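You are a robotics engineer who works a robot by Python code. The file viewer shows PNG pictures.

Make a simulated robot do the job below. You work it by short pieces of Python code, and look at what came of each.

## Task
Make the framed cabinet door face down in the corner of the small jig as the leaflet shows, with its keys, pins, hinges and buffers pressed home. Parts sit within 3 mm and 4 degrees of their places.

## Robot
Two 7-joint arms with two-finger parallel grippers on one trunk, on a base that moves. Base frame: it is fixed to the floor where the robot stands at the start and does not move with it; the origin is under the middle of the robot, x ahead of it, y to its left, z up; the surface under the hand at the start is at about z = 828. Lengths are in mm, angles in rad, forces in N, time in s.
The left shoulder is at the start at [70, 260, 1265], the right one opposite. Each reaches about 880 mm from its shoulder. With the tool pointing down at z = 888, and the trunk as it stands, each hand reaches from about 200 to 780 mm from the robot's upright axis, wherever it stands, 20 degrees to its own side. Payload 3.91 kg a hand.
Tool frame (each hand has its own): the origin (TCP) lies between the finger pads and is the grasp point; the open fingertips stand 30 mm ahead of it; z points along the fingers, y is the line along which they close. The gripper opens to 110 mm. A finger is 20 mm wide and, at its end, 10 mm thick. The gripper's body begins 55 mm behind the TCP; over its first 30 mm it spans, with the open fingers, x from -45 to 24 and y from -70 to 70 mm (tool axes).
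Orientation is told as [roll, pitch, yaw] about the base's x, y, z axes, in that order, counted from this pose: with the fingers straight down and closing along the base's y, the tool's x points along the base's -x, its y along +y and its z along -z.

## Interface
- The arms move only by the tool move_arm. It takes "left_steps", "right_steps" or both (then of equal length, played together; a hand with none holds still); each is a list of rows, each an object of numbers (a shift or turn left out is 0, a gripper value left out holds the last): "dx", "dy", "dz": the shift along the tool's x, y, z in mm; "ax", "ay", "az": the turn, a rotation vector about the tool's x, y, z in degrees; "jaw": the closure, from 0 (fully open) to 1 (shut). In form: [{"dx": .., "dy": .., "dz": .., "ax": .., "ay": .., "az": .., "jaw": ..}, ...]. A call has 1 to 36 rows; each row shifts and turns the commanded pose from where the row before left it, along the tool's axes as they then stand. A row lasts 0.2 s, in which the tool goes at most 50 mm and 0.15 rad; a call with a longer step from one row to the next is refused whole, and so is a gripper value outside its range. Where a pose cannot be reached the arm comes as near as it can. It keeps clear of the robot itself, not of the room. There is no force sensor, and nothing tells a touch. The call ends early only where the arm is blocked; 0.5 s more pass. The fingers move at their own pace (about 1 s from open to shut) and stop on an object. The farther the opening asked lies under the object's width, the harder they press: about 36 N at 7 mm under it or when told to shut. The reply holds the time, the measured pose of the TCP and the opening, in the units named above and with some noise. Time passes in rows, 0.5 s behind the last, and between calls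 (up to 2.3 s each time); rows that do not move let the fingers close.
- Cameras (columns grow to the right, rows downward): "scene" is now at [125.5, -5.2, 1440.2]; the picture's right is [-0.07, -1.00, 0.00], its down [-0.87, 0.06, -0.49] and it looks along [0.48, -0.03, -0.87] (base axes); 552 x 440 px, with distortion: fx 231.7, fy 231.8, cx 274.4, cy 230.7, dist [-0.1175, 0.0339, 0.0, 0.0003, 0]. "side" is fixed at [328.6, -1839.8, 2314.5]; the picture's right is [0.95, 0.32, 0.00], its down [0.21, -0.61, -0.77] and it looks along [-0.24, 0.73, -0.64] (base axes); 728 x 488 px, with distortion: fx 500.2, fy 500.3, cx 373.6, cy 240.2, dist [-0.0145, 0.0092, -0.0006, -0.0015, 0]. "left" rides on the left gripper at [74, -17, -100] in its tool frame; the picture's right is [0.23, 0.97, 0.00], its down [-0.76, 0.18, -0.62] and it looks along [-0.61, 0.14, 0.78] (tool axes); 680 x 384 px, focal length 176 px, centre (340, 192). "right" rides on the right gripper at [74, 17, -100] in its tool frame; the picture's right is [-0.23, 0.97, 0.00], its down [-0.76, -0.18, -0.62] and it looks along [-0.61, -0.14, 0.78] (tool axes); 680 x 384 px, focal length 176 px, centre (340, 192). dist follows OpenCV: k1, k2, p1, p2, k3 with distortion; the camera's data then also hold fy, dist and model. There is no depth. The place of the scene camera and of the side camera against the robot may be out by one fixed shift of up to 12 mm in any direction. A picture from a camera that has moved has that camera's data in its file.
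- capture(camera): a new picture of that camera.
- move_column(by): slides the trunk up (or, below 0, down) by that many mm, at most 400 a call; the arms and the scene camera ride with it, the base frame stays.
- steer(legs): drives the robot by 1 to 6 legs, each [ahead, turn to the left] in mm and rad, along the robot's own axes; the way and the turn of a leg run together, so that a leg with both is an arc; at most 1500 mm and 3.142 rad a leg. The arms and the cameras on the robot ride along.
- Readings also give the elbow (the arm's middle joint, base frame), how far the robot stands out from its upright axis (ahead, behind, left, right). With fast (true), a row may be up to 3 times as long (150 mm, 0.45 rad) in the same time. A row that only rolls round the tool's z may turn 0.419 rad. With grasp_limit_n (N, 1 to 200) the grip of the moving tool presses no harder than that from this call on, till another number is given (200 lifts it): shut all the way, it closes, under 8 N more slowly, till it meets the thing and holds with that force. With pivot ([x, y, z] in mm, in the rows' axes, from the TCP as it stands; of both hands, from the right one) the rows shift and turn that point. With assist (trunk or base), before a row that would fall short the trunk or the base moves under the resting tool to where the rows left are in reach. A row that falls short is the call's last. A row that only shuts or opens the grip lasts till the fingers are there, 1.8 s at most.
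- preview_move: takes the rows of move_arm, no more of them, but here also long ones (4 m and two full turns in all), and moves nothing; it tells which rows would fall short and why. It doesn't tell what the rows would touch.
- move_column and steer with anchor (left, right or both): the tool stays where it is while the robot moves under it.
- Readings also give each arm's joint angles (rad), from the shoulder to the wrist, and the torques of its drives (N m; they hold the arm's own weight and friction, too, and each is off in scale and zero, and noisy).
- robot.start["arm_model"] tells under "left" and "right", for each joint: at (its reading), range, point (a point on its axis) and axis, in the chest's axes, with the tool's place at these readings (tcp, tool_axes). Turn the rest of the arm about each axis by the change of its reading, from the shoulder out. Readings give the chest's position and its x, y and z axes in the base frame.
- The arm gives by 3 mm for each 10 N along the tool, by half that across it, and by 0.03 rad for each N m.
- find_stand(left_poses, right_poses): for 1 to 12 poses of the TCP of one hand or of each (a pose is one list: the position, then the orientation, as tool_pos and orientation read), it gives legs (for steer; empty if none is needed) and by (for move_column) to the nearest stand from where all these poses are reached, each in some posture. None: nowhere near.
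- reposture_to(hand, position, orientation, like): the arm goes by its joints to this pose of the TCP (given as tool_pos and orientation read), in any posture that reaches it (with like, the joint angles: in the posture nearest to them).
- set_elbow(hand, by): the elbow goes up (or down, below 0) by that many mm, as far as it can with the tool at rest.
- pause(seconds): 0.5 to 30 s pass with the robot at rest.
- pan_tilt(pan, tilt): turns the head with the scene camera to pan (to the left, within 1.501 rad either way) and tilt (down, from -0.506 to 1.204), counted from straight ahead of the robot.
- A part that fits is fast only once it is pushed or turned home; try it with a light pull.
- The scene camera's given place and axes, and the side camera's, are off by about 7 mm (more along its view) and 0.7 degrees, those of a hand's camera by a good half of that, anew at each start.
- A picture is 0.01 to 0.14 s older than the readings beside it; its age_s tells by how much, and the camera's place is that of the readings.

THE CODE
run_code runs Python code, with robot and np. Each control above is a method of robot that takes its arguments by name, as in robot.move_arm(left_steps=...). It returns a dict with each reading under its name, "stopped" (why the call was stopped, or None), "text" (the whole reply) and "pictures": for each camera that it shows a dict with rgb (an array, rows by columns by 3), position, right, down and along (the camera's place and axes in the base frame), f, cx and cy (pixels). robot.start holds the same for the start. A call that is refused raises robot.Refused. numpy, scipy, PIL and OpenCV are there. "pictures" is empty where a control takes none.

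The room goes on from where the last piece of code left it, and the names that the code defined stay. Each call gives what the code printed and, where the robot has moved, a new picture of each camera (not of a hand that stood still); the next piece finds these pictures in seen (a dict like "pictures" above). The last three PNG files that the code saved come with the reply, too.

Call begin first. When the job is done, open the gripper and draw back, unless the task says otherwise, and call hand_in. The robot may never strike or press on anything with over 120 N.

Request:
begin()

```text
The code runs in /workdir/runs/start0.
clock: 0.0
left_tool_pos: [548.1, 174.4, 1126.7]
left_orientation: [-0.002, 0.0, -0.001]
left_grip_width: 110.0
left_joint angles: [1.977, 0.37, -1.817, 1.621, -1.461, 0.374, 2.796]
left_joint torques: [20.92, -1.95, 8.33, -2.59, -0.04, 0.02, 0.27]
left_elbow: [407.4, 367.5, 1402.9]
right_tool_pos: [360.1, -141.8, 1117.4]
right_orientation: [0.002, -0.002, -0.001]
right_grip_width: 110.2
right_joint angles: [2.131, 0.382, -1.778, 2.41, -1.183, 0.349, -2.67]
right_joint torques: [17.05, 0.0, 5.2, -2.58, 0.05, -0.01, 0.02]
right_elbow: [379.4, -372.4, 1455.7]
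trunk travel left (down, up): [-775.0, 165.0]
robot x, y, heading: [-2.8, -3.5, -0.004]
stands out: [597.0, 284.0, 441.0, 447.0]
chest position: [1.0, 0.3, 1264.8]
chest axes: [[1.0, 0.0, -0.0002], [0.0, 1.0, 0.0], [0.0002, 0.0, 1.0]]
head pan, tilt: [-0.068, 1.063]
at 0 s; pictures: scene, right, left, side
```

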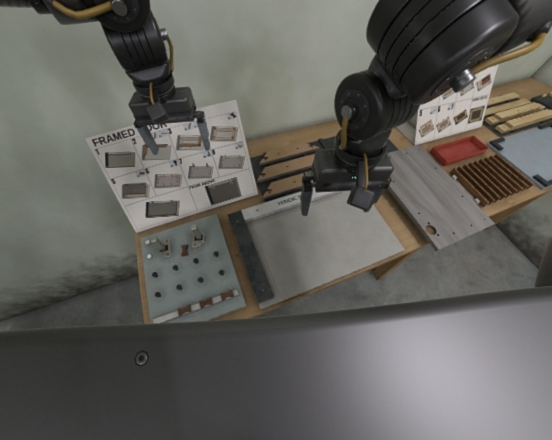

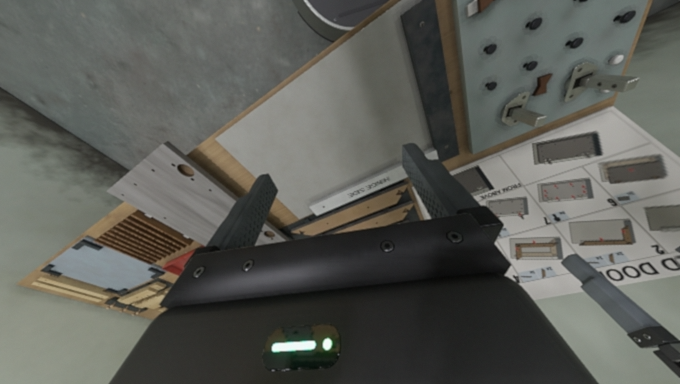

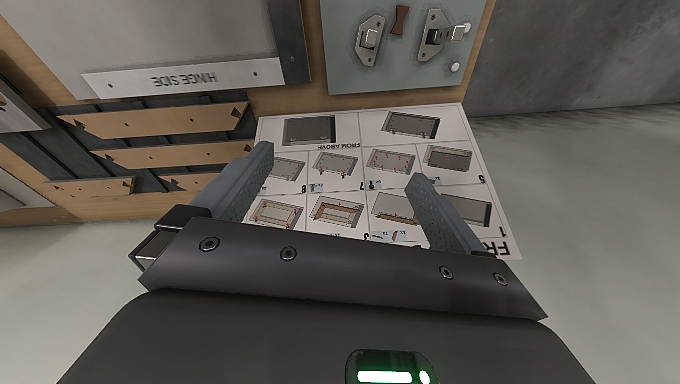

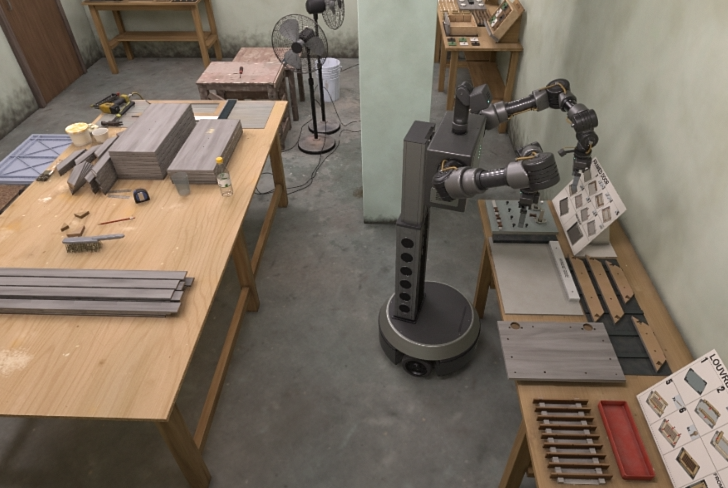

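```python
import numpy as np, cv2, os, time
from PIL import Image
print(os.getcwd())
s=robot.start
for k,v in s.items():
    if k not in('pictures','text'): print(k,v)
for k,p in s['pictures'].items():
    print(k,{a:(b if a!='rgb' else b.shape) for a,b in p.items()})
def save(img,name,sc=1,box=None):
    if box is not None:
        img=img[box[1]:box[3],box[0]:box[2]]
    if sc!=1: img=cv2.resize(img,None,fx=sc,fy=sc,interpolation=cv2.INTER_CUBIC)
    Image.fromarray(img).save(name)
save(s['pictures']['scene']['rgb'],'a.png',3,(60,60,552,340))
save(s['pictures']['left']['rgb'][::-1,::-1].copy(),'b.png',4,(130,100,480,384))
```

```text
/workdir/runs/start0
stopped None
clock 0.0
left_tool_pos [548.1, 174.4, 1126.7]
left_orientation [-0.002, 0.0, -0.001]
left_grip_width 110.0
left_joint angles [1.977, 0.37, -1.817, 1.621, -1.461, 0.374, 2.796]
left_joint torques [20.92, -1.95, 8.33, -2.59, -0.04, 0.02, 0.27]
left_elbow [407.4, 367.5, 1402.9]
right_tool_pos [360.1, -141.8, 1117.4]
right_orientation [0.002, -0.002, -0.001]
right_grip_width 110.2
right_joint angles [2.131, 0.382, -1.778, 2.41, -1.183, 0.349, -2.67]
right_joint torques [17.05, 0.0, 5.2, -2.58, 0.05, -0.01, 0.02]
right_elbow [379.4, -372.4, 1455.7]
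trunk travel left (down, up) [-775.0, 165.0]
robot x, y, heading [-2.8, -3.5, -0.004]
stands out [597.0, 284.0, 441.0, 447.0]
chest position [1.0, 0.3, 1264.8]
chest axes [[1.0, 0.0, -0.0002], [0.0, 1.0, 0.0], [0.0002, 0.0, 1.0]]
head pan, tilt [-0.068, 1.063]
arm_model {'left': {'at': [1.97816, 0.36966, -1.81619, 1.62176, -1.45997, 0.37333, 2.79672], 'range': [[-1.15192, 2.96706], [-0.40143, 2.56563], [-2.56563, 2.56563], [0.03491, 2.51327], [-1.46608, 1.46608], [-2.00713, 2.00713], [-3.00197, 3.00197]], 'point': [[69.8, 187.8, 0.1], [69.8, 260.1, 0.1], [167.0, 301.2, 42.0], [406.7, 368.8, 137.3], [520.6, 164.6, 124.8], [547.2, 174.2, 52.6], [547.2, 174.2, -2.4]], 'axis': [[0.0, -1.0, 0.0], [-0.3964, 0.0, 0.9181], [-0.8561, -0.3612, -0.3696], [0.3039, 0.2266, -0.9254], [-0.8763, -0.3147, -0.3649], [-0.338, 0.9412, -0.0001], [-0.0002, 0.0, 1.0]], 'slides': [False, False, False, False, False, False, False], 'tcp': [547.3, 174.2, -137.4], 'tool_axes': [[-1.0, 0.0001, -0.0002], [0.0001, 1.0, 0.0], [0.0002, 0.0, -1.0]]}, 'right': {'at': [2.13105, 0.38275, -1.77814, 2.4103, -1.18368, 0.34889, -2.67018], 'range': [[-1.15192, 2.96706], [-0.40143, 2.56563], [-2.56563, 2.56563], [0.03491, 2.51327], [-1.46608, 1.46608], [-2.00713, 2.00713], [-3.00197, 3.00197]], 'point': [[69.8, -187.8, 0.1], [69.8, -260.2, 0.1], [159.0, -302.6, 56.1], [380.1, -373.4, 187.3], [335.3, -154.9, 115.9], [359.0, -142.7, 43.1], [359.1, -142.6, -11.9]], 'axis': [[0.0, -1.0, 0.0], [0.5315, 0.0, -0.8471], [0.7857, -0.3735, 0.493], [-0.455, 0.191, 0.8698], [0.8367, 0.4261, 0.3441], [-0.4541, 0.8909, 0.0009], [0.0017, 0.0019, -1.0]], 'slides': [False, False, False, False, False, False, False], 'tcp': [359.3, -142.4, -146.9], 'tool_axes': [[-1.0, 0.0, -0.0017], [0.0, 1.0, 0.0019], [0.0017, 0.0019, -1.0]]}}
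scene {'position': array([ 125.5,   -5.2, 1440.2]), 'right': array([-0.068 , -0.9977,  0.    ]), 'down': array([-0.8722,  0.0595, -0.4855]), 'along': array([ 0.4844, -0.0331, -0.8742]), 'f': 231.7, 'cx': 274.4, 'cy': 230.7, 'fy': 231.8, 'dist': array([-0.1175,  0.0339,  0.    ,  0.0003,  0.    ]), 'model': 'radial', 'age_s': 0.049, 'rgb': (440, 552, 3)}
right {'position': array([ 285.5, -126.3, 1219.8]), 'right': array([0.2282, 0.9736, 0.0015]), 'down': array([ 0.7605, -0.1793,  0.624 ]), 'along': array([ 0.6079, -0.1412, -0.7813]), 'f': 175.8, 'cx': 340.0, 'cy': 192.0, 'age_s': 0.055, 'rgb': (384, 680, 3)}
left {'position': array([ 473.6,  155.4, 1226.9]), 'right': array([-2.285e-01,  9.736e-01,  1.000e-04]), 'down': array([0.7615, 0.1786, 0.623 ]), 'along': array([ 0.6065,  0.1424, -0.7822]), 'f': 175.8, 'cx': 340.0, 'cy': 192.0, 'age_s': 0.035, 'rgb': (384, 680, 3)}
side {'position': array([  328.6, -1839.8,  2314.5]), 'right': array([0.9477, 0.3192, 0.    ]), 'down': array([ 0.2052, -0.6092, -0.766 ]), 'along': array([-0.2445,  0.7259, -0.6428]), 'f': 500.2, 'cx': 373.6, 'cy': 240.2, 'fy': 500.3, 'dist': array([-0.0145,  0.0092, -0.0006, -0.0015,  0.    ]), 'model': 'radial', 'age_s': 0.044, 'rgb': (488, 728, 3)}
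at 0 s; pictures: a.png, b.png
```

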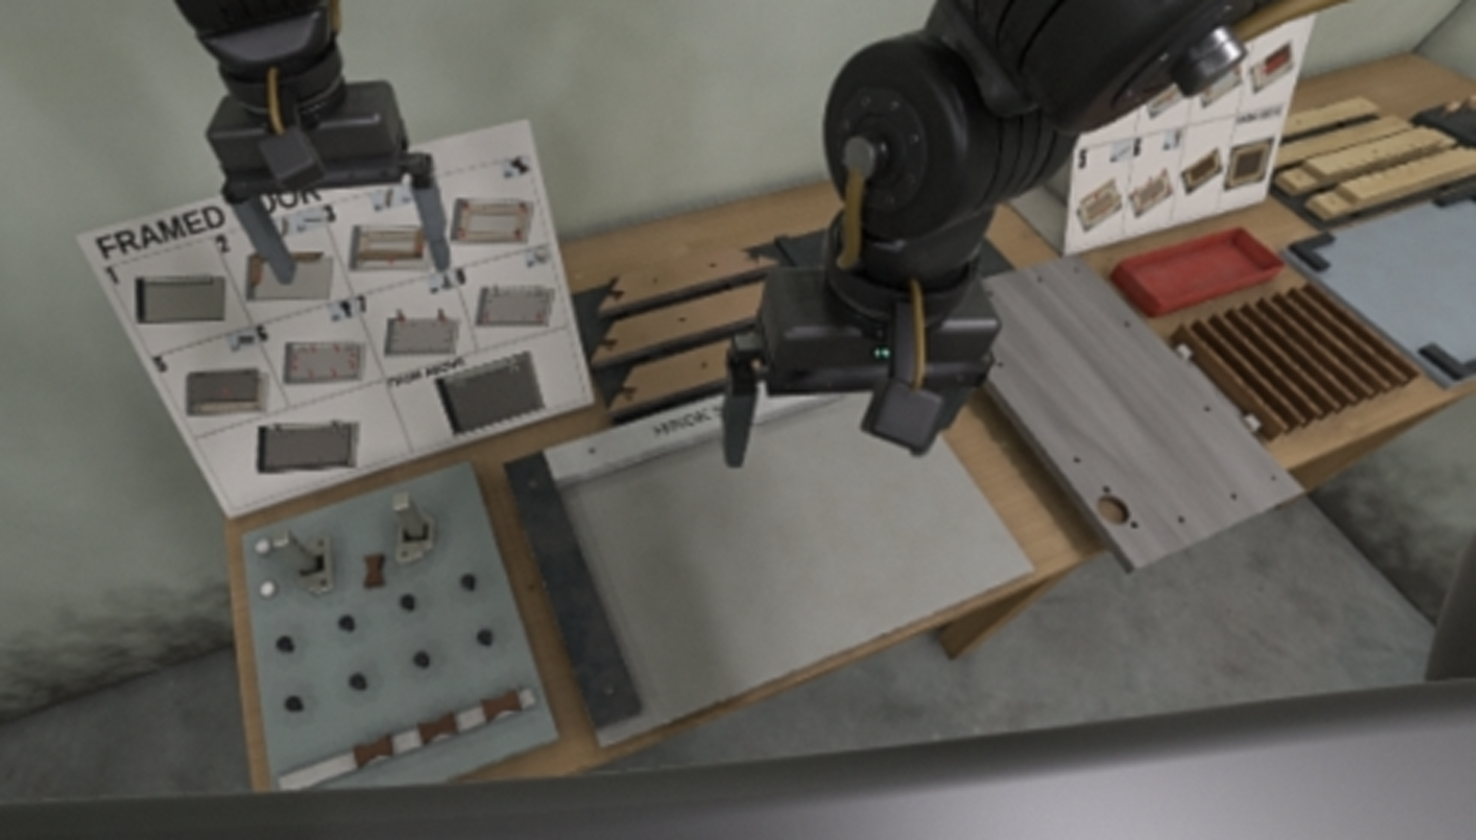

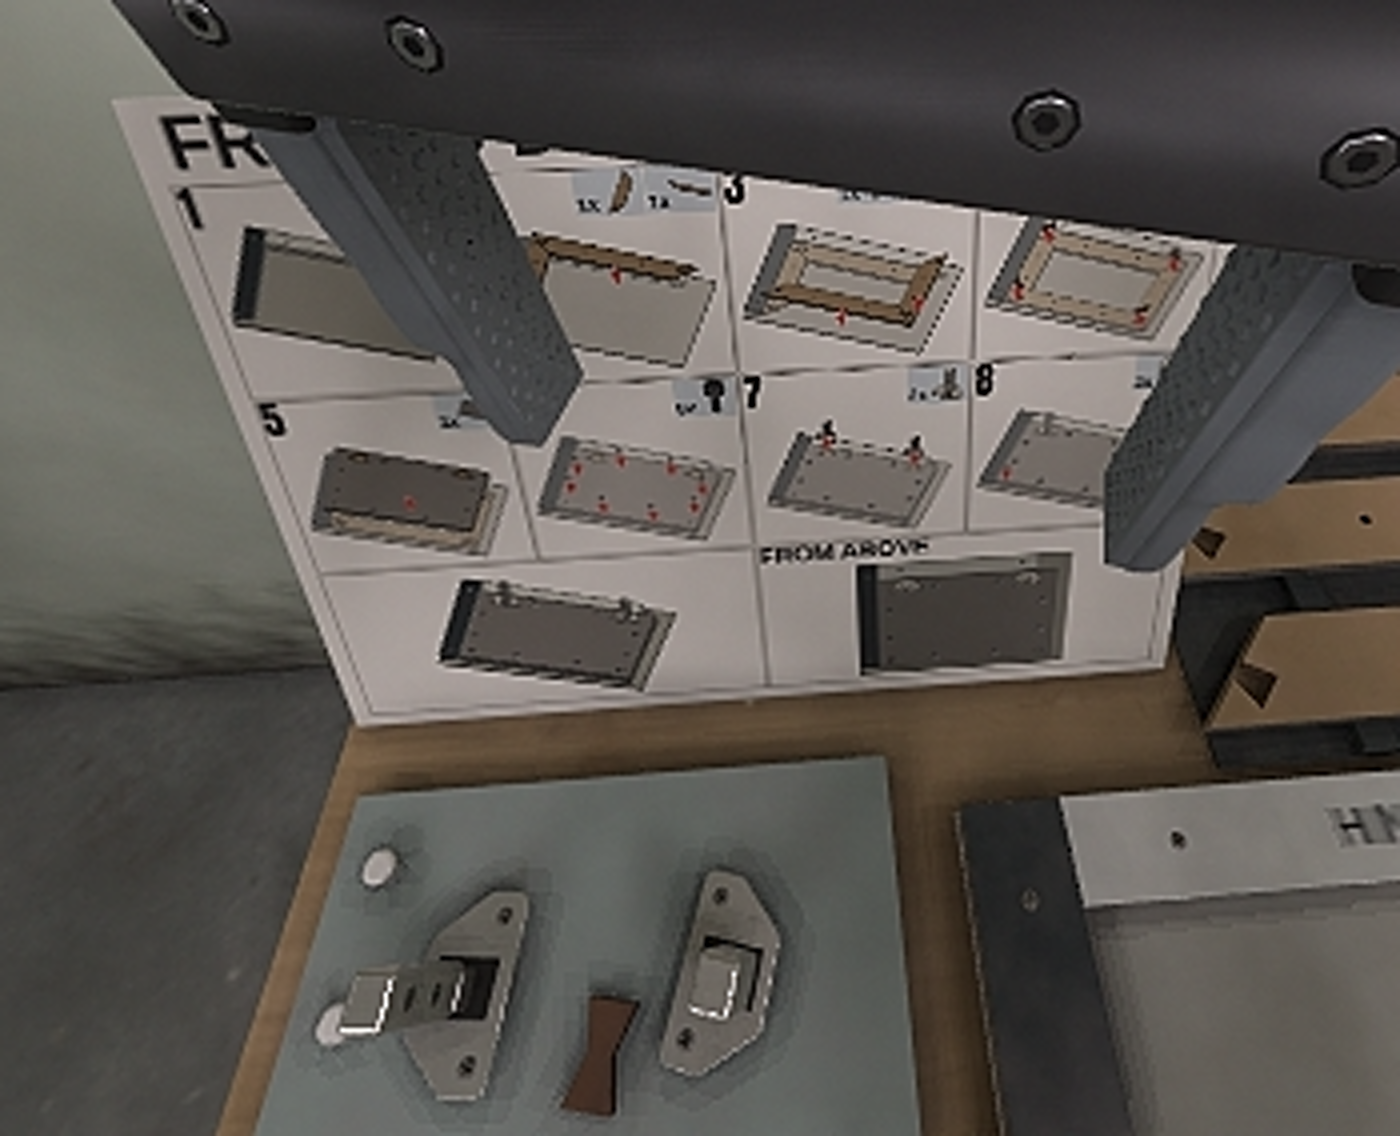

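```python
lib = r'''
import numpy as np, cv2, os, time, pickle
from PIL import Image, ImageDraw
from scipy.spatial.transform import Rotation as Rot
R0=np.diag([-1.,1,-1])
def ori2R(o): return Rot.from_euler('xyz',o).as_matrix()@R0
def R2ori(R): return Rot.from_matrix(R@R0.T).as_euler('xyz')
def Rz(d): return Rot.from_euler('z',d,degrees=True).as_matrix()
def Ry(d): return Rot.from_euler('y',d,degrees=True).as_matrix()
def Rx(d): return Rot.from_euler('x',d,degrees=True).as_matrix()
def save(img,name,sc=1,box=None):
    if box is not None:
        box=[int(max(0,b)) for b in box]
        img=img[box[1]:box[3],box[0]:box[2]]
    img=np.ascontiguousarray(img)
    if sc!=1: img=cv2.resize(img,None,fx=sc,fy=sc,interpolation=cv2.INTER_CUBIC)
    Image.fromarray(img).save(name)
def camR(p): 
    M=np.array([p['right'],p['down'],p['along']],float)
    u,s,v=np.linalg.svd(M); return u@v
def proj(p,P):
    P=np.asarray(P,float); sh=P.shape[:-1]
    c=(P.reshape(-1,3)-np.array(p['position']))@camR(p).T
    z=np.where(c[:,2]>1e-3,c[:,2],np.nan)
    x=c[:,0]/z; y=c[:,1]/z
    if p.get('dist') is not None:
        k1,k2,p1,p2,k3=p['dist']; r2=x*x+y*y; g=1+k1*r2+k2*r2**2+k3*r2**3
        x,y=x*g+2*p1*x*y+p2*(r2+2*x*x), y*g+p1*(r2+2*y*y)+2*p2*x*y
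    return np.stack([p['f']*x+p['cx'],p.get('fy',p['f'])*y+p['cy']],-1).reshape(sh+(2,))
def ray(p,uv):
    uv=np.asarray(uv,float)
    x=(uv[0]-p['cx'])/p['f']; y=(uv[1]-p['cy'])/p.get('fy',p['f'])
    if p.get('dist') is not None:
        x,y=cv2.undistortPointsIter(np.array([[[x,y]]]),np.eye(3),np.array(p['dist'],float),None,None,(3,100,1e-9))[0,0]
    d=camR(p).T@np.array([x,y,1.]); return np.array(p['position'],float),d/np.linalg.norm(d)
def onz(p,uv,z):
    o,d=ray(p,uv); return o+d*(z-o[2])/d[2]
def tri(obs):
    A=np.zeros((3,3)); b=np.zeros(3)
    for p,uv in obs:
        o,d=ray(p,uv); M=np.eye(3)-np.outer(d,d); A+=M; b+=M@o
    X=np.linalg.solve(A,b)
    return X,[np.round(proj(p,X)-np.array(uv),1) for p,uv in obs]
def planeview(p,O,U,V,W,H,interp=cv2.INTER_CUBIC):
    u,v=np.meshgrid(np.arange(W),np.arange(H))
    P=np.array(O)+u[...,None]*np.array(U)+v[...,None]*np.array(V)
    m=np.nan_to_num(proj(p,P),nan=-100).astype(np.float32)
    return cv2.remap(p['rgb'],m[...,0],m[...,1],interp)
'''
open('lib.py','w').write(lib); exec(lib)
def top(p,z,x0,x1,y0,y1,sc,grid=50):
    W=int((y1-y0)*sc);H=int((x1-x0)*sc)
    im=planeview(p,[x1,y1,z],[0,-1/sc,0],[-1/sc,0,0],W,H).copy()
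    if grid:
        for x in range(int(np.ceil(x0/grid))*grid,int(x1)+1,grid):
            v=int((x1-x)*sc); cv2.line(im,(0,v),(12,v),(255,255,0),1); cv2.putText(im,str(x),(14,v+4),0,0.4,(255,255,0),1)
        for y in range(int(np.ceil(y0/grid))*grid,int(y1)+1,grid):
            u=int((y1-y)*sc); cv2.line(im,(u,0),(u,12),(255,255,0),1); cv2.putText(im,str(y),(u-12,24),0,0.4,(255,255,0),1)
    return im
P=s['pictures']
save(top(P['scene'],828,100,900,-800,500,1.1),'a.png')
save(top(P['left'],828,100,900,-800,500,1.1),'b.png')
save(top(P['right'],828,100,900,-800,500,1.1),'c.png')
```

```text
at 0 s; pictures: a.png, b.png, c.png
```

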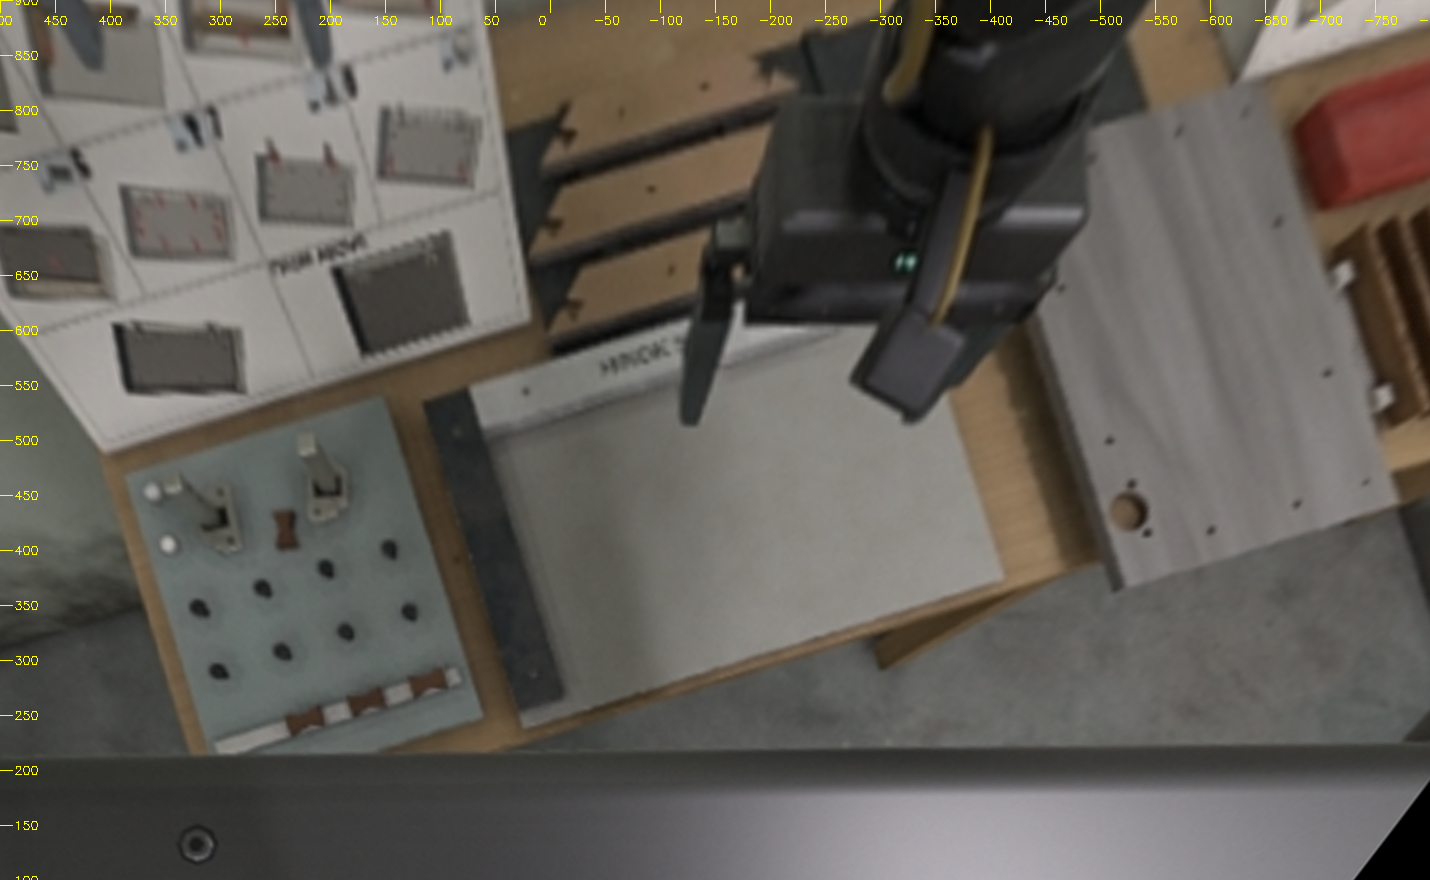

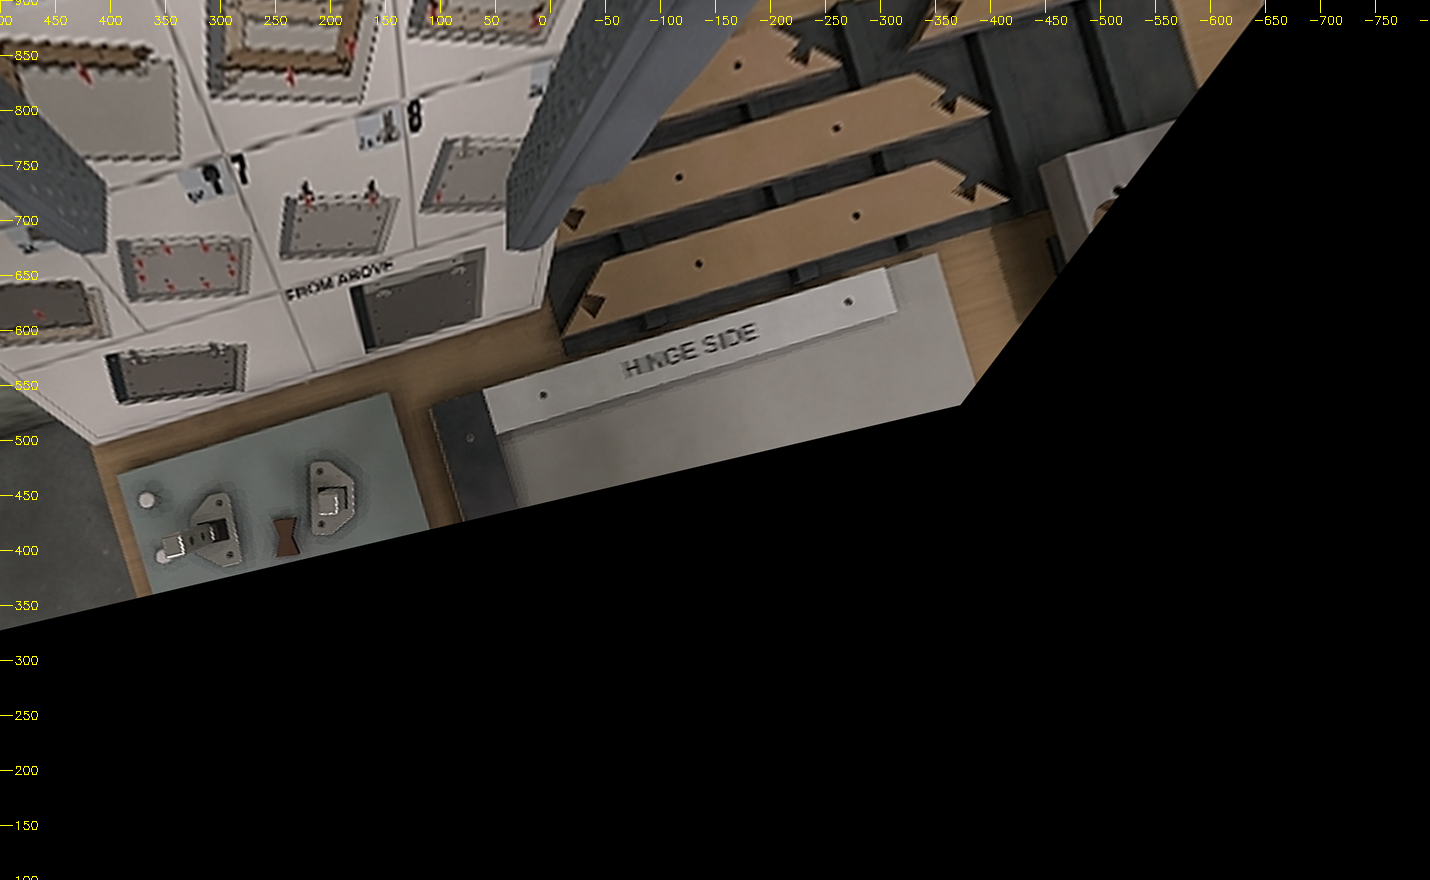

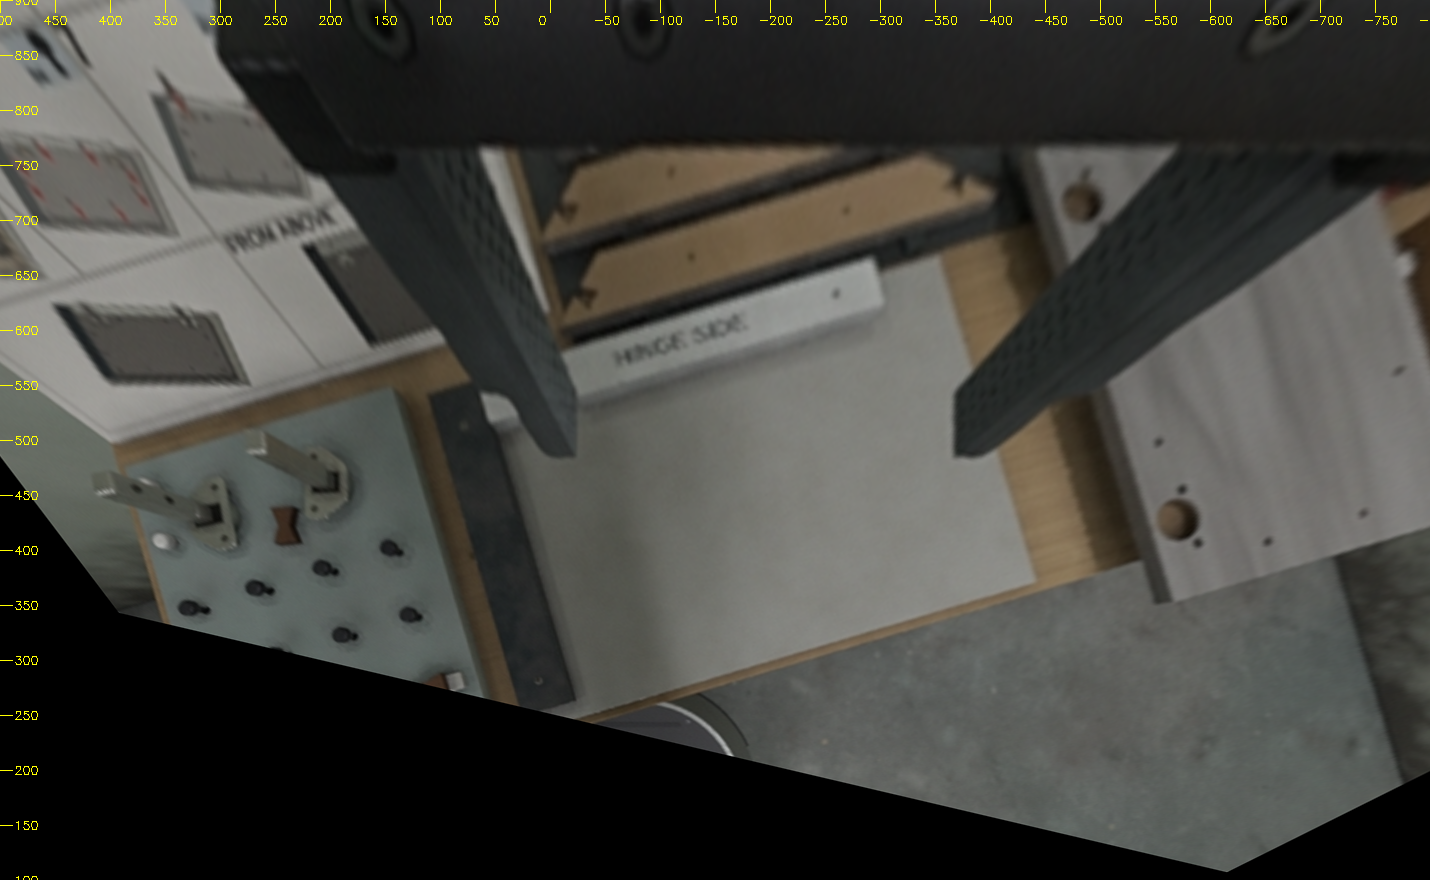

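```python
def fb(u,v): return (679-(130+(u+.5)/4-.5),383-(100+(v+.5)/4-.5))
def fa(u,v): return (60+(u+.5)/3-.5,60+(v+.5)/3-.5)
print('TL',tri([(P['scene'],fa(77,235)),(P['left'],fb(112,100))]))
print('BL',tri([(P['scene'],fa(228,518)),(P['left'],fb(358,727))]))
print('BR',tri([(P['scene'],fa(594,403)),(P['left'],fb(1163,668))]))
print('TR',tri([(P['scene'],fa(528,120)),(P['side'],(626,208))]))
print('hinge1 top',tri([(P['scene'],fa(284,538)),(P['left'],fb(366,1002))]))
print('hinge2 top',tri([(P['scene'],fa(402,500)),(P['left'],fb(715,990))]))
print('mat corner',tri([(P['scene'],fa(470,461)),(P['left'],fb(886,757))]))
print('jig corner',tri([(P['scene'],fa(545,449)),(P['left'],fb(1060,797))]))
save(P['side']['rgb'],'a.png',4,(440,60,728,420))
```

```text
TL (array([ 623.71752477,  438.61213883, 1092.67309092]), [array([-1.4, -3.1]), array([-1.8, -5.9])])
BL (array([495.63773235, 417.29910093, 817.35676192]), [array([-1. , -0.2]), array([-1.5, -0.4])])
BR (array([615.25892685,  13.76177669, 826.44242985]), [array([ 1.1, -1.5]), array([ 2.4, -1.8])])
TR (array([ 782.54753174,   69.68881758, 1074.65908895]), [array([-2.9, -5.5]), array([-2.8,  3.2])])
hinge1 top (array([418.33927881, 301.01228119, 906.51399344]), [array([-1.9, -0.1]), array([-3.8, -0.3])])
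hinge2 top (array([447.7862479 , 191.18166531, 909.02012466]), [array([-0.3,  0.1]), array([-0.6,  0.1])])
mat corner (array([542.33353536, 149.36258823, 827.32887757]), [array([ 0.8, -0.5]), array([ 1.4, -0.5])])
jig corner (array([541.29735379,  67.49771585, 843.70945741]), [array([ 0.8, -0.7]), array([ 1.5, -0.8])])
at 0 s; pictures: a.png
```

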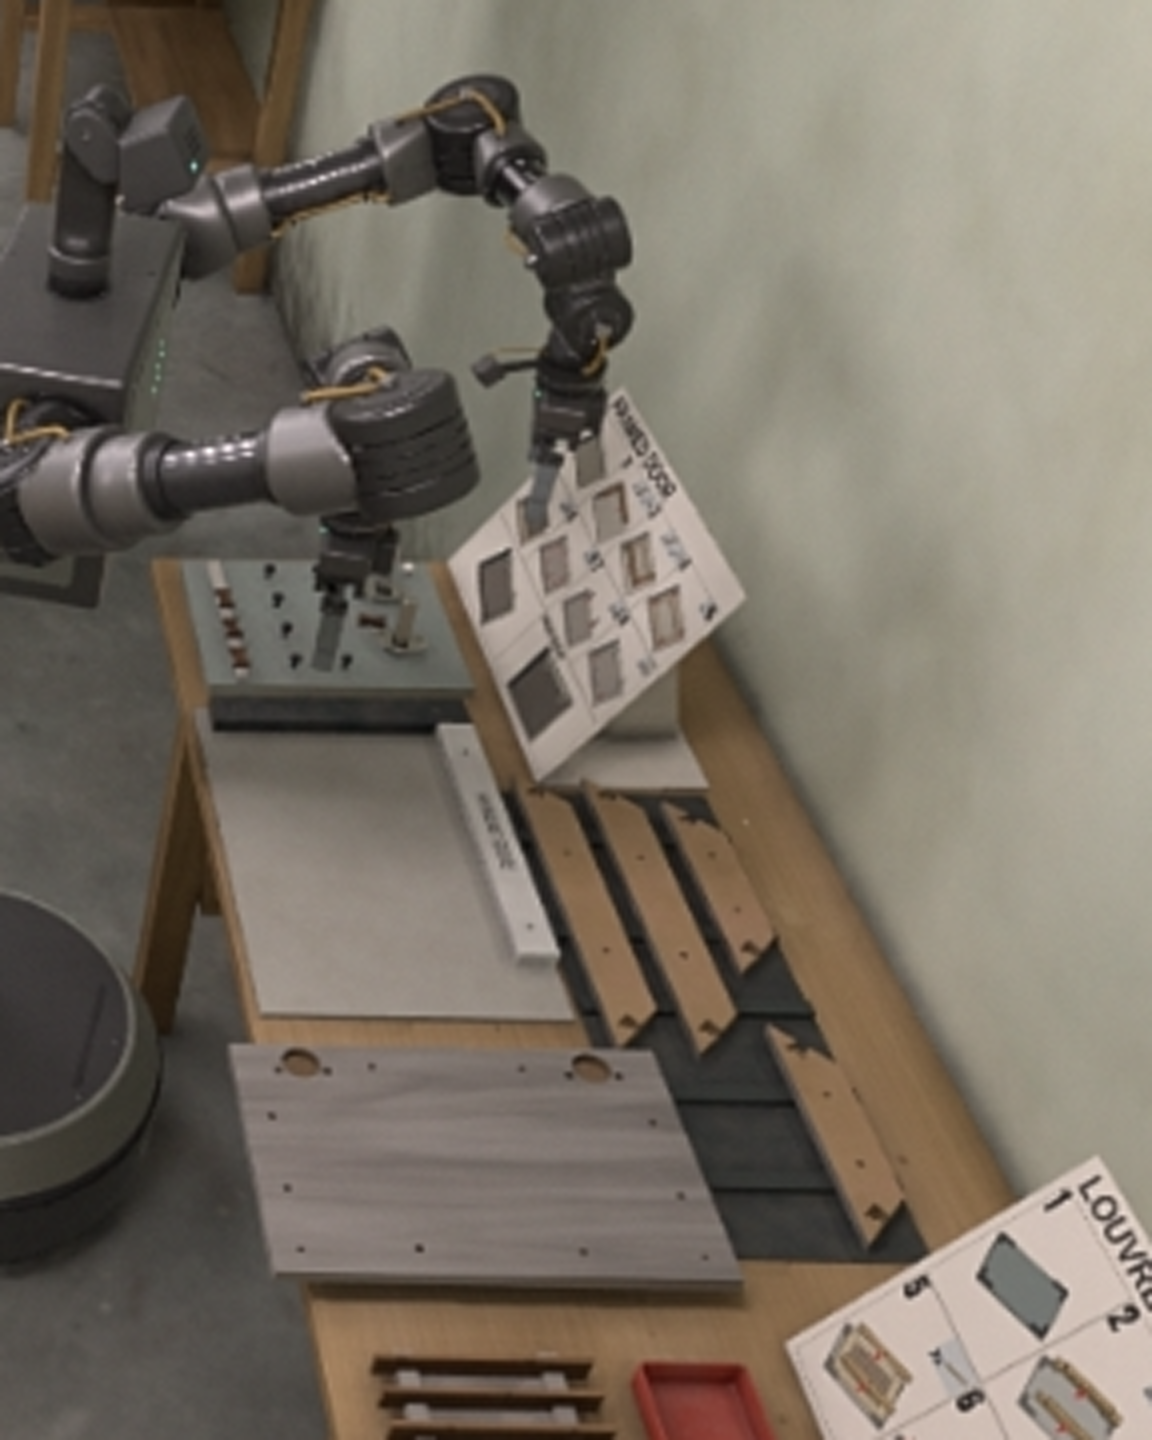

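```python
lib2 = r'''
ST={}; CMD={}; JAW={'left':0.0,'right':0.0}; LOG=[]
def upd(r):
    for k,v in r.items():
        if k not in('pictures','text'): ST[k]=v
    return r
def meas(h): return np.array(ST[h+'_tool_pos'],float),ori2R(ST[h+'_orientation'])
def resync(h): CMD[h]=meas(h)
def mkrows(p0,Ra,p1,Rb,v=40,w=7.5,n=None,ease=False):
    rv=Rot.from_matrix(Ra.T@Rb).as_rotvec()
    if n is None: n=int(max(1,np.ceil(np.linalg.norm(p1-p0)/v-1e-9),np.ceil(np.degrees(np.linalg.norm(rv))/w-1e-9)))
    rows=[]; Rc=Ra; pc=p0
    for i in range(1,n+1):
        t=i/n
        pn=p0+(p1-p0)*t; Rn=Ra@Rot.from_rotvec(rv*t).as_matrix()
        d=Rc.T@(pn-pc); a=Rot.from_matrix(Rc.T@Rn).as_rotvec(degrees=True)
        rows.append(dict(dx=float(d[0]),dy=float(d[1]),dz=float(d[2]),ax=float(a[0]),ay=float(a[1]),az=float(a[2])))
        Rc=Rn; pc=pn
    return rows
def status(h):
    p,R=meas(h); pc,Rc=CMD[h]
    return f"{h} t={ST['clock']} pos {p} ori {np.round(np.degrees(ST[h+'_orientation']),1)} w {ST[h+'_grip_width']} err {np.round(p-pc,1)} rot {np.round(Rot.from_matrix(R@Rc.T).as_rotvec(degrees=True),1)} q {ST[h+'_joint angles']}"
'''
open('lib2.py','w').write(lib2); exec(lib2)
np.set_printoptions(suppress=True,precision=3,linewidth=200)
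upd(s); resync('left'); resync('right')
YAW=16.3
Rt=Rz(YAW)@Ry(-25)@R0
print(Rt[:,2])
rows=mkrows(*CMD['left'],np.array([520,230,1080.]),Rt)
r=robot.preview_move(left_steps=rows); print(r['text']); print({k:v for k,v in r.items() if k!='text'})
```

```text
[ 0.406  0.119 -0.906]
left hand would fall short: row 2, 3, 4 (row 2: joint 5, 7 at its end (1 is at the shoulder); short by 14.0 mm and 0.087 rad; another posture of the arm reaches the last pose; with assist the robot looks for a place from which the rows are in reach)
{'stopped': None, 'left hand would fall short': 'row 2, 3, 4 (row 2: joint 5, 7 at its end (1 is at the shoulder); short by 14.0 mm and 0.087 rad; another posture of the arm reaches the last pose; with assist the robot looks for a place from which the rows are in reach)', 'pictures': {}}
at 0 s; pictures: scene, side
```

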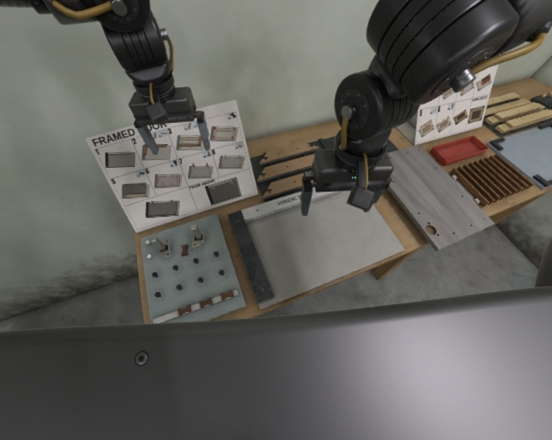

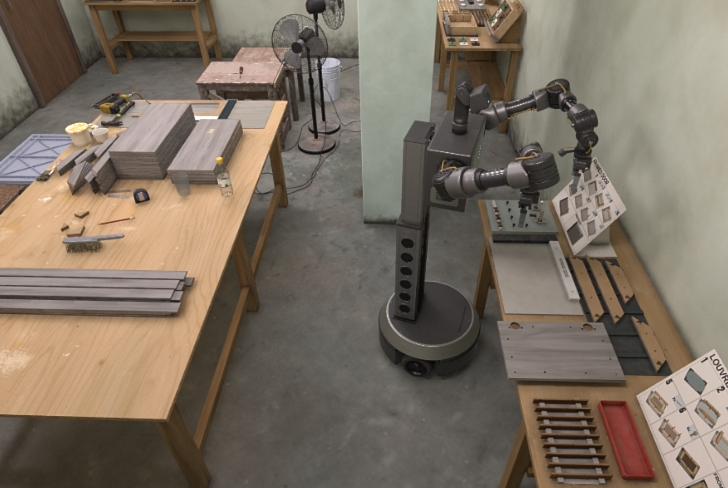

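```python
lib3 = r'''
from scipy.optimize import least_squares
AM=robot.start['arm_model']
def _rod(a,t):
    K=np.array([[0,-a[2],a[1]],[a[2],0,-a[0]],[-a[1],a[0],0]]); return np.eye(3)+np.sin(t)*K+(1-np.cos(t))*K@K
_M={}
for h in('left','right'):
    m=AM[h]; ax=np.array(m['axis']); ax=ax/np.linalg.norm(ax,axis=1)[:,None]
    u,_,v=np.linalg.svd(np.array(m['tool_axes']).T)
    _M[h]=(np.array(m['at']),np.array(m['point']),ax,np.array(m['tcp']),u@v,np.array(m['range']))
def chest(): return np.array(ST['chest position'],float),np.array(ST['chest axes'],float).T
def fk(h,q,ch=None,full=False):
    at,pt,ax,tcp,TR,rg=_M[h]
    cp,cR=ch if ch is not None else chest()
    R=cR.copy(); t=cp.copy(); pts=[];axs=[]
    for i in range(7):
        pts.append(R@pt[i]+t); axs.append(R@ax[i])
        Ri=_rod(ax[i],q[i]-at[i]); t=t+R@(pt[i]-Ri@pt[i]); R=R@Ri
    p=R@tcp+t
    if full: return p,R@TR,np.array(pts),np.array(axs)
    return p,R@TR
def ik(h,p,R,q0,ch=None,mar=0.05,it=60,center=0.0):
    rg=_M[h][5]; lo=rg[:,0]+mar; hi=rg[:,1]-mar
    q=np.clip(np.array(q0,float),lo,hi)
    for k in range(it):
        pc,Rc,pts,axs=fk(h,q,ch,True)
        e=np.r_[(p-pc)/300,Rot.from_matrix(R@Rc.T).as_rotvec()]
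        if np.linalg.norm(e)<1e-4 and (center==0 or k>25): break
        J=np.r_[np.cross(axs,pc-pts).T/300,axs.T]
        free=np.ones(7,bool)
        for _ in range(3):
            Jf=J*free
            Jp=Jf.T@np.linalg.inv(Jf@Jf.T+1e-3*np.eye(6))
            dq=Jp@e
            if center and k<25:
                g=-(1/np.maximum(hi+mar-q,.02)**2-1/np.maximum(q-lo+mar,.02)**2); g=g/max(1,np.linalg.norm(g))
                dq=dq+center*(np.eye(7)-Jp@Jf)@(g*free)
            bad=((q<=lo+1e-9)&(dq<0))|((q>=hi-1e-9)&(dq>0))
            if not (bad&free).any(): break
            free&=~bad
        dq*=min(1,0.4/max(1e-9,np.abs(dq).max()))
        q=np.clip(q+dq,lo,hi)
    pc,Rc=fk(h,q,ch)
    err=np.linalg.norm(p-pc)+300*np.linalg.norm(Rot.from_matrix(R@Rc.T).as_rotvec())
    return q,err
def margin(h,q):
    rg=_M[h][5]; return np.minimum(q-rg[:,0],rg[:,1]-q).min()
def ikall(h,p,R,ch=None,n=30,seed=0):
    rs=np.random.RandomState(seed); rg=_M[h][5]; out=[]
    for i in range(n):
        q,e=ik(h,np.array(p,float),R,rs.uniform(rg[:,0],rg[:,1]),ch,center=0.1)
        if e<1 and not any(np.abs(q-o).max()<0.35 for o in out): out.append(q)
    out.sort(key=lambda q:-margin(h,q))
    return out
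def showik(h,p,R,ch=None,n=30):
    for q in ikall(h,p,R,ch,n): print(np.round(q,2),'m %.2f'%margin(h,q),'elbow',np.round(fk(h,q,ch,True)[2][3]))
'''
open('lib3.py','w').write(lib3); exec(lib3)
print(fk('left',ST['left_joint angles']))
for yaw in (16,-74,-164,106):
    print('yaw',yaw); showik('left',[400,200,880],Rz(yaw)@R0)
print('tilt'); showik('left',[520,230,1080.],Rt)
```

```text
(array([ 548.1  ,  175.108, 1126.618]), array([[-1.   , -0.001, -0.002],
       [-0.001,  1.   ,  0.001],
       [ 0.002,  0.001, -1.   ]]))
yaw 16
[ 1.66  0.42 -2.24  2.13 -0.98 -0.24 -2.82] m 0.18 elbow [ 427.  392. 1279.]
yaw -74
[ 1.61  0.45 -2.15  2.13 -1.06 -0.25  1.88] m 0.39 elbow [ 423.  402. 1262.]
yaw -164
[ 1.61  0.45 -2.14  2.13 -1.07 -0.25  0.3 ] m 0.39 elbow [ 423.  403. 1261.]
yaw 106
[ 1.6   0.46 -2.13  2.12 -1.08 -0.25 -1.27] m 0.38 elbow [ 422.  405. 1258.]
tilt
[ 2.15  0.43 -2.21  2.17 -1.13 -0.17 -2.79] m 0.21 elbow [ 377.  394. 1445.]
at 0 s; pictures: none, as the robot has not moved
```

```python
lib4 = r'''
class Fail(Exception): pass
def path_rows(h,wps,v=40,w=7.5):
    p0,Ra=CMD[h]; rows=[]; poses=[]
    for wp in wps:
        p1=np.array(wp[0],float) if wp[0] is not None else p0; Rb=wp[1] if wp[1] is not None else Ra
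        rr=mkrows(p0,Ra,p1,Rb,wp[2] if len(wp)>2 else v,w); rows+=rr
        p0,Ra=p1,Rb
    return rows,(p0,Ra)
def apply_rows(pose,rows):
    p,R=pose
    for r in rows:
        p=p+R@np.array([r.get('dx',0),r.get('dy',0),r.get('dz',0)]); R=R@Rot.from_rotvec([r.get('ax',0),r.get('ay',0),r.get('az',0)],degrees=True).as_matrix()
    return p,R
def prev(h,rows):
    r=robot.preview_move(**{h+'_steps':rows[:36]})
    return ('would fall short' in r['text']),r['text']
PIC={}
def dorows(h,rows,check=True,quiet=False,**kw):
    for i in range(0,len(rows),36):
        rr=rows[i:i+36]
        if check:
            bad,t=prev(h,rr)
            if bad: raise Fail(t)
        r=upd(robot.move_arm(**{h+'_steps':rr},**kw))
        CMD[h]=apply_rows(CMD[h],rr); PIC.update(r['pictures'])
        LOG.append((h,CMD[h],dict(ST)))
        if r['stopped']: 
            print(r['text']); raise Fail('stopped: '+str(r['stopped']))
    if not quiet: print(status(h))
    return r
def path(h,wps,v=40,w=7.5,jaw=None,**kw):
    rows,_=path_rows(h,wps,v,w)
    if jaw is not None: rows[0]['jaw']=float(jaw); JAW[h]=jaw
    return dorows(h,rows,**kw)
def go(h,p=None,R=None,**kw): return path(h,[(p,R)],**kw)
def grip(h,jaw=None,width=None,**kw):
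    if jaw is None: jaw=1-width/110.
    JAW[h]=jaw
    return dorows(h,[dict(jaw=float(jaw))],check=False,**kw)
def cap(c):
    r=upd(robot.capture(camera=c)); p=r['pictures'][c]
    if c in('left','right'):
        p['tool']=meas(c); p['cmd']=CMD[c]; p['q']=ST[c+'_joint angles']; p['w']=ST[c+'_grip_width']
    return p
'''
open('lib4.py','w').write(lib4); exec(lib4)
BL=np.array([497,415,828.]); bu=Rz(YAW)@np.array([0,-1.,0]); bw=Rz(YAW)@np.array([.5,0,.866]); bn=Rz(YAW)@np.array([.866,0,-.5])
Rb=Rz(YAW)@Ry(-50)@Rz(-90)@R0
def bpose(u,w,d): return BL+bu*(u+74)+bw*(w-20)-bn*d
print(Rb)
for u,w in[(60,230),(360,230),(360,130),(60,130)]:
    print(bpose(u,w,70)); showik('left',bpose(u,w,70),Rb,n=12)
rows,_=path_rows('left',[([520,200,1127],Rz(-70)@R0),(bpose(160,230,110),Rb)])
print(prev('left',rows))
```

```text
[[-0.281  0.617  0.735]
 [ 0.96   0.18   0.215]
 [-0.     0.766 -0.643]]
[ 577.205  298.842 1044.86 ]
[ 1.96  0.51 -2.29  2.15 -1.22 -0.83  1.92] m 0.24 elbow [ 394.  426. 1374.]
[ 0.42  0.06  0.1   2.17 -0.65 -1.77 -0.81] m 0.24 elbow [253. 287. 933.]
[ 0.98  0.75 -1.37  2.15  1.21 -1.81 -1.22] m 0.20 elbow [ 322.  495. 1103.]
[ 661.406   10.9   1044.86 ]
[ 1.05  0.   -1.28  1.47  0.67 -1.78 -0.81] m 0.23 elbow [ 404.  232. 1086.]
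[ 0.94 -0.09 -0.75  1.44 -0.84 -1.79  0.21] m 0.22 elbow [ 387.  207. 1062.]
[ 1.11 -0.04 -1.42  1.39  1.1  -1.81 -1.11] m 0.20 elbow [ 411.  216. 1102.]
[ 1.84 -0.24 -2.16  1.34 -1.26 -0.44  1.91] m 0.16 elbow [ 424.  147. 1343.]
[613.415  -3.133 958.26 ]
[ 0.95  0.04 -1.42  1.53  0.46 -1.73 -0.43] m 0.27 elbow [ 383.  246. 1049.]
[ 0.86 -0.03 -0.98  1.48 -0.86 -1.75  0.45] m 0.26 elbow [ 367.  222. 1031.]
[ 1.01 -0.01 -1.6   1.45  1.01 -1.76 -0.82] m 0.24 elbow [ 391.  226. 1064.]
[529.215 284.809 958.26 ]
[ 1.1   0.78 -1.9   2.2   1.15 -1.63 -0.74] m 0.32 elbow [ 323.  507. 1124.]
[ 0.23  0.33 -0.15  2.21 -0.81 -1.61 -0.26] m 0.31 elbow [184. 380. 923.]
[ 0.67  0.81 -1.23  2.21  0.55 -1.61 -0.6 ] m 0.30 elbow [ 255.  514. 1051.]
(False, 'every row is in reach')
at 0 s; pictures: scene, side
```

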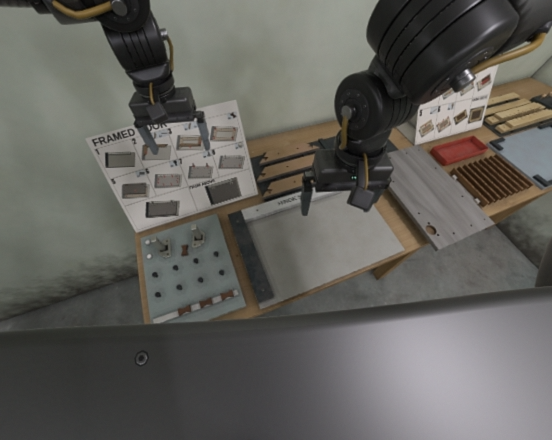

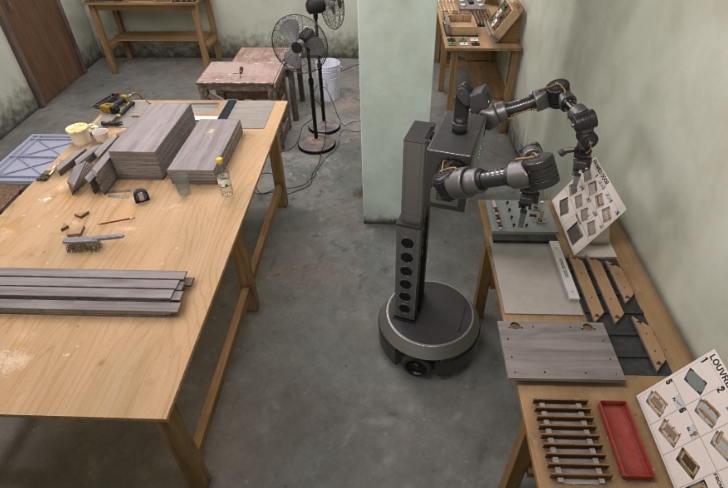

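```python
path('left',[([520,200,1127],Rz(-70)@R0),(bpose(160,230,110),Rb)],jaw=0.95)
c=cap('left')
def board(c,u0,u1,w0,w1,sc,d=0):
    return planeview(c,BL+bu*u0+bw*w1+bn*d,bu/sc,-bw/sc,int((u1-u0)*sc),int((w1-w0)*sc))
save(board(c,-20,440,-20,320,3),'a.png')
```

```text
left t=4.0 pos [ 571.1  191.1 1064.7] ori [ 50.    0.1 -73.6] w 5.3 err [-0.9 -2.  -0.2] rot [0.1 0.  0.1] q [2.046, 0.106, -2.33, 2.122, -1.293, -0.625, 2.309]
at 4 s; pictures: scene, left, side, a.png
```

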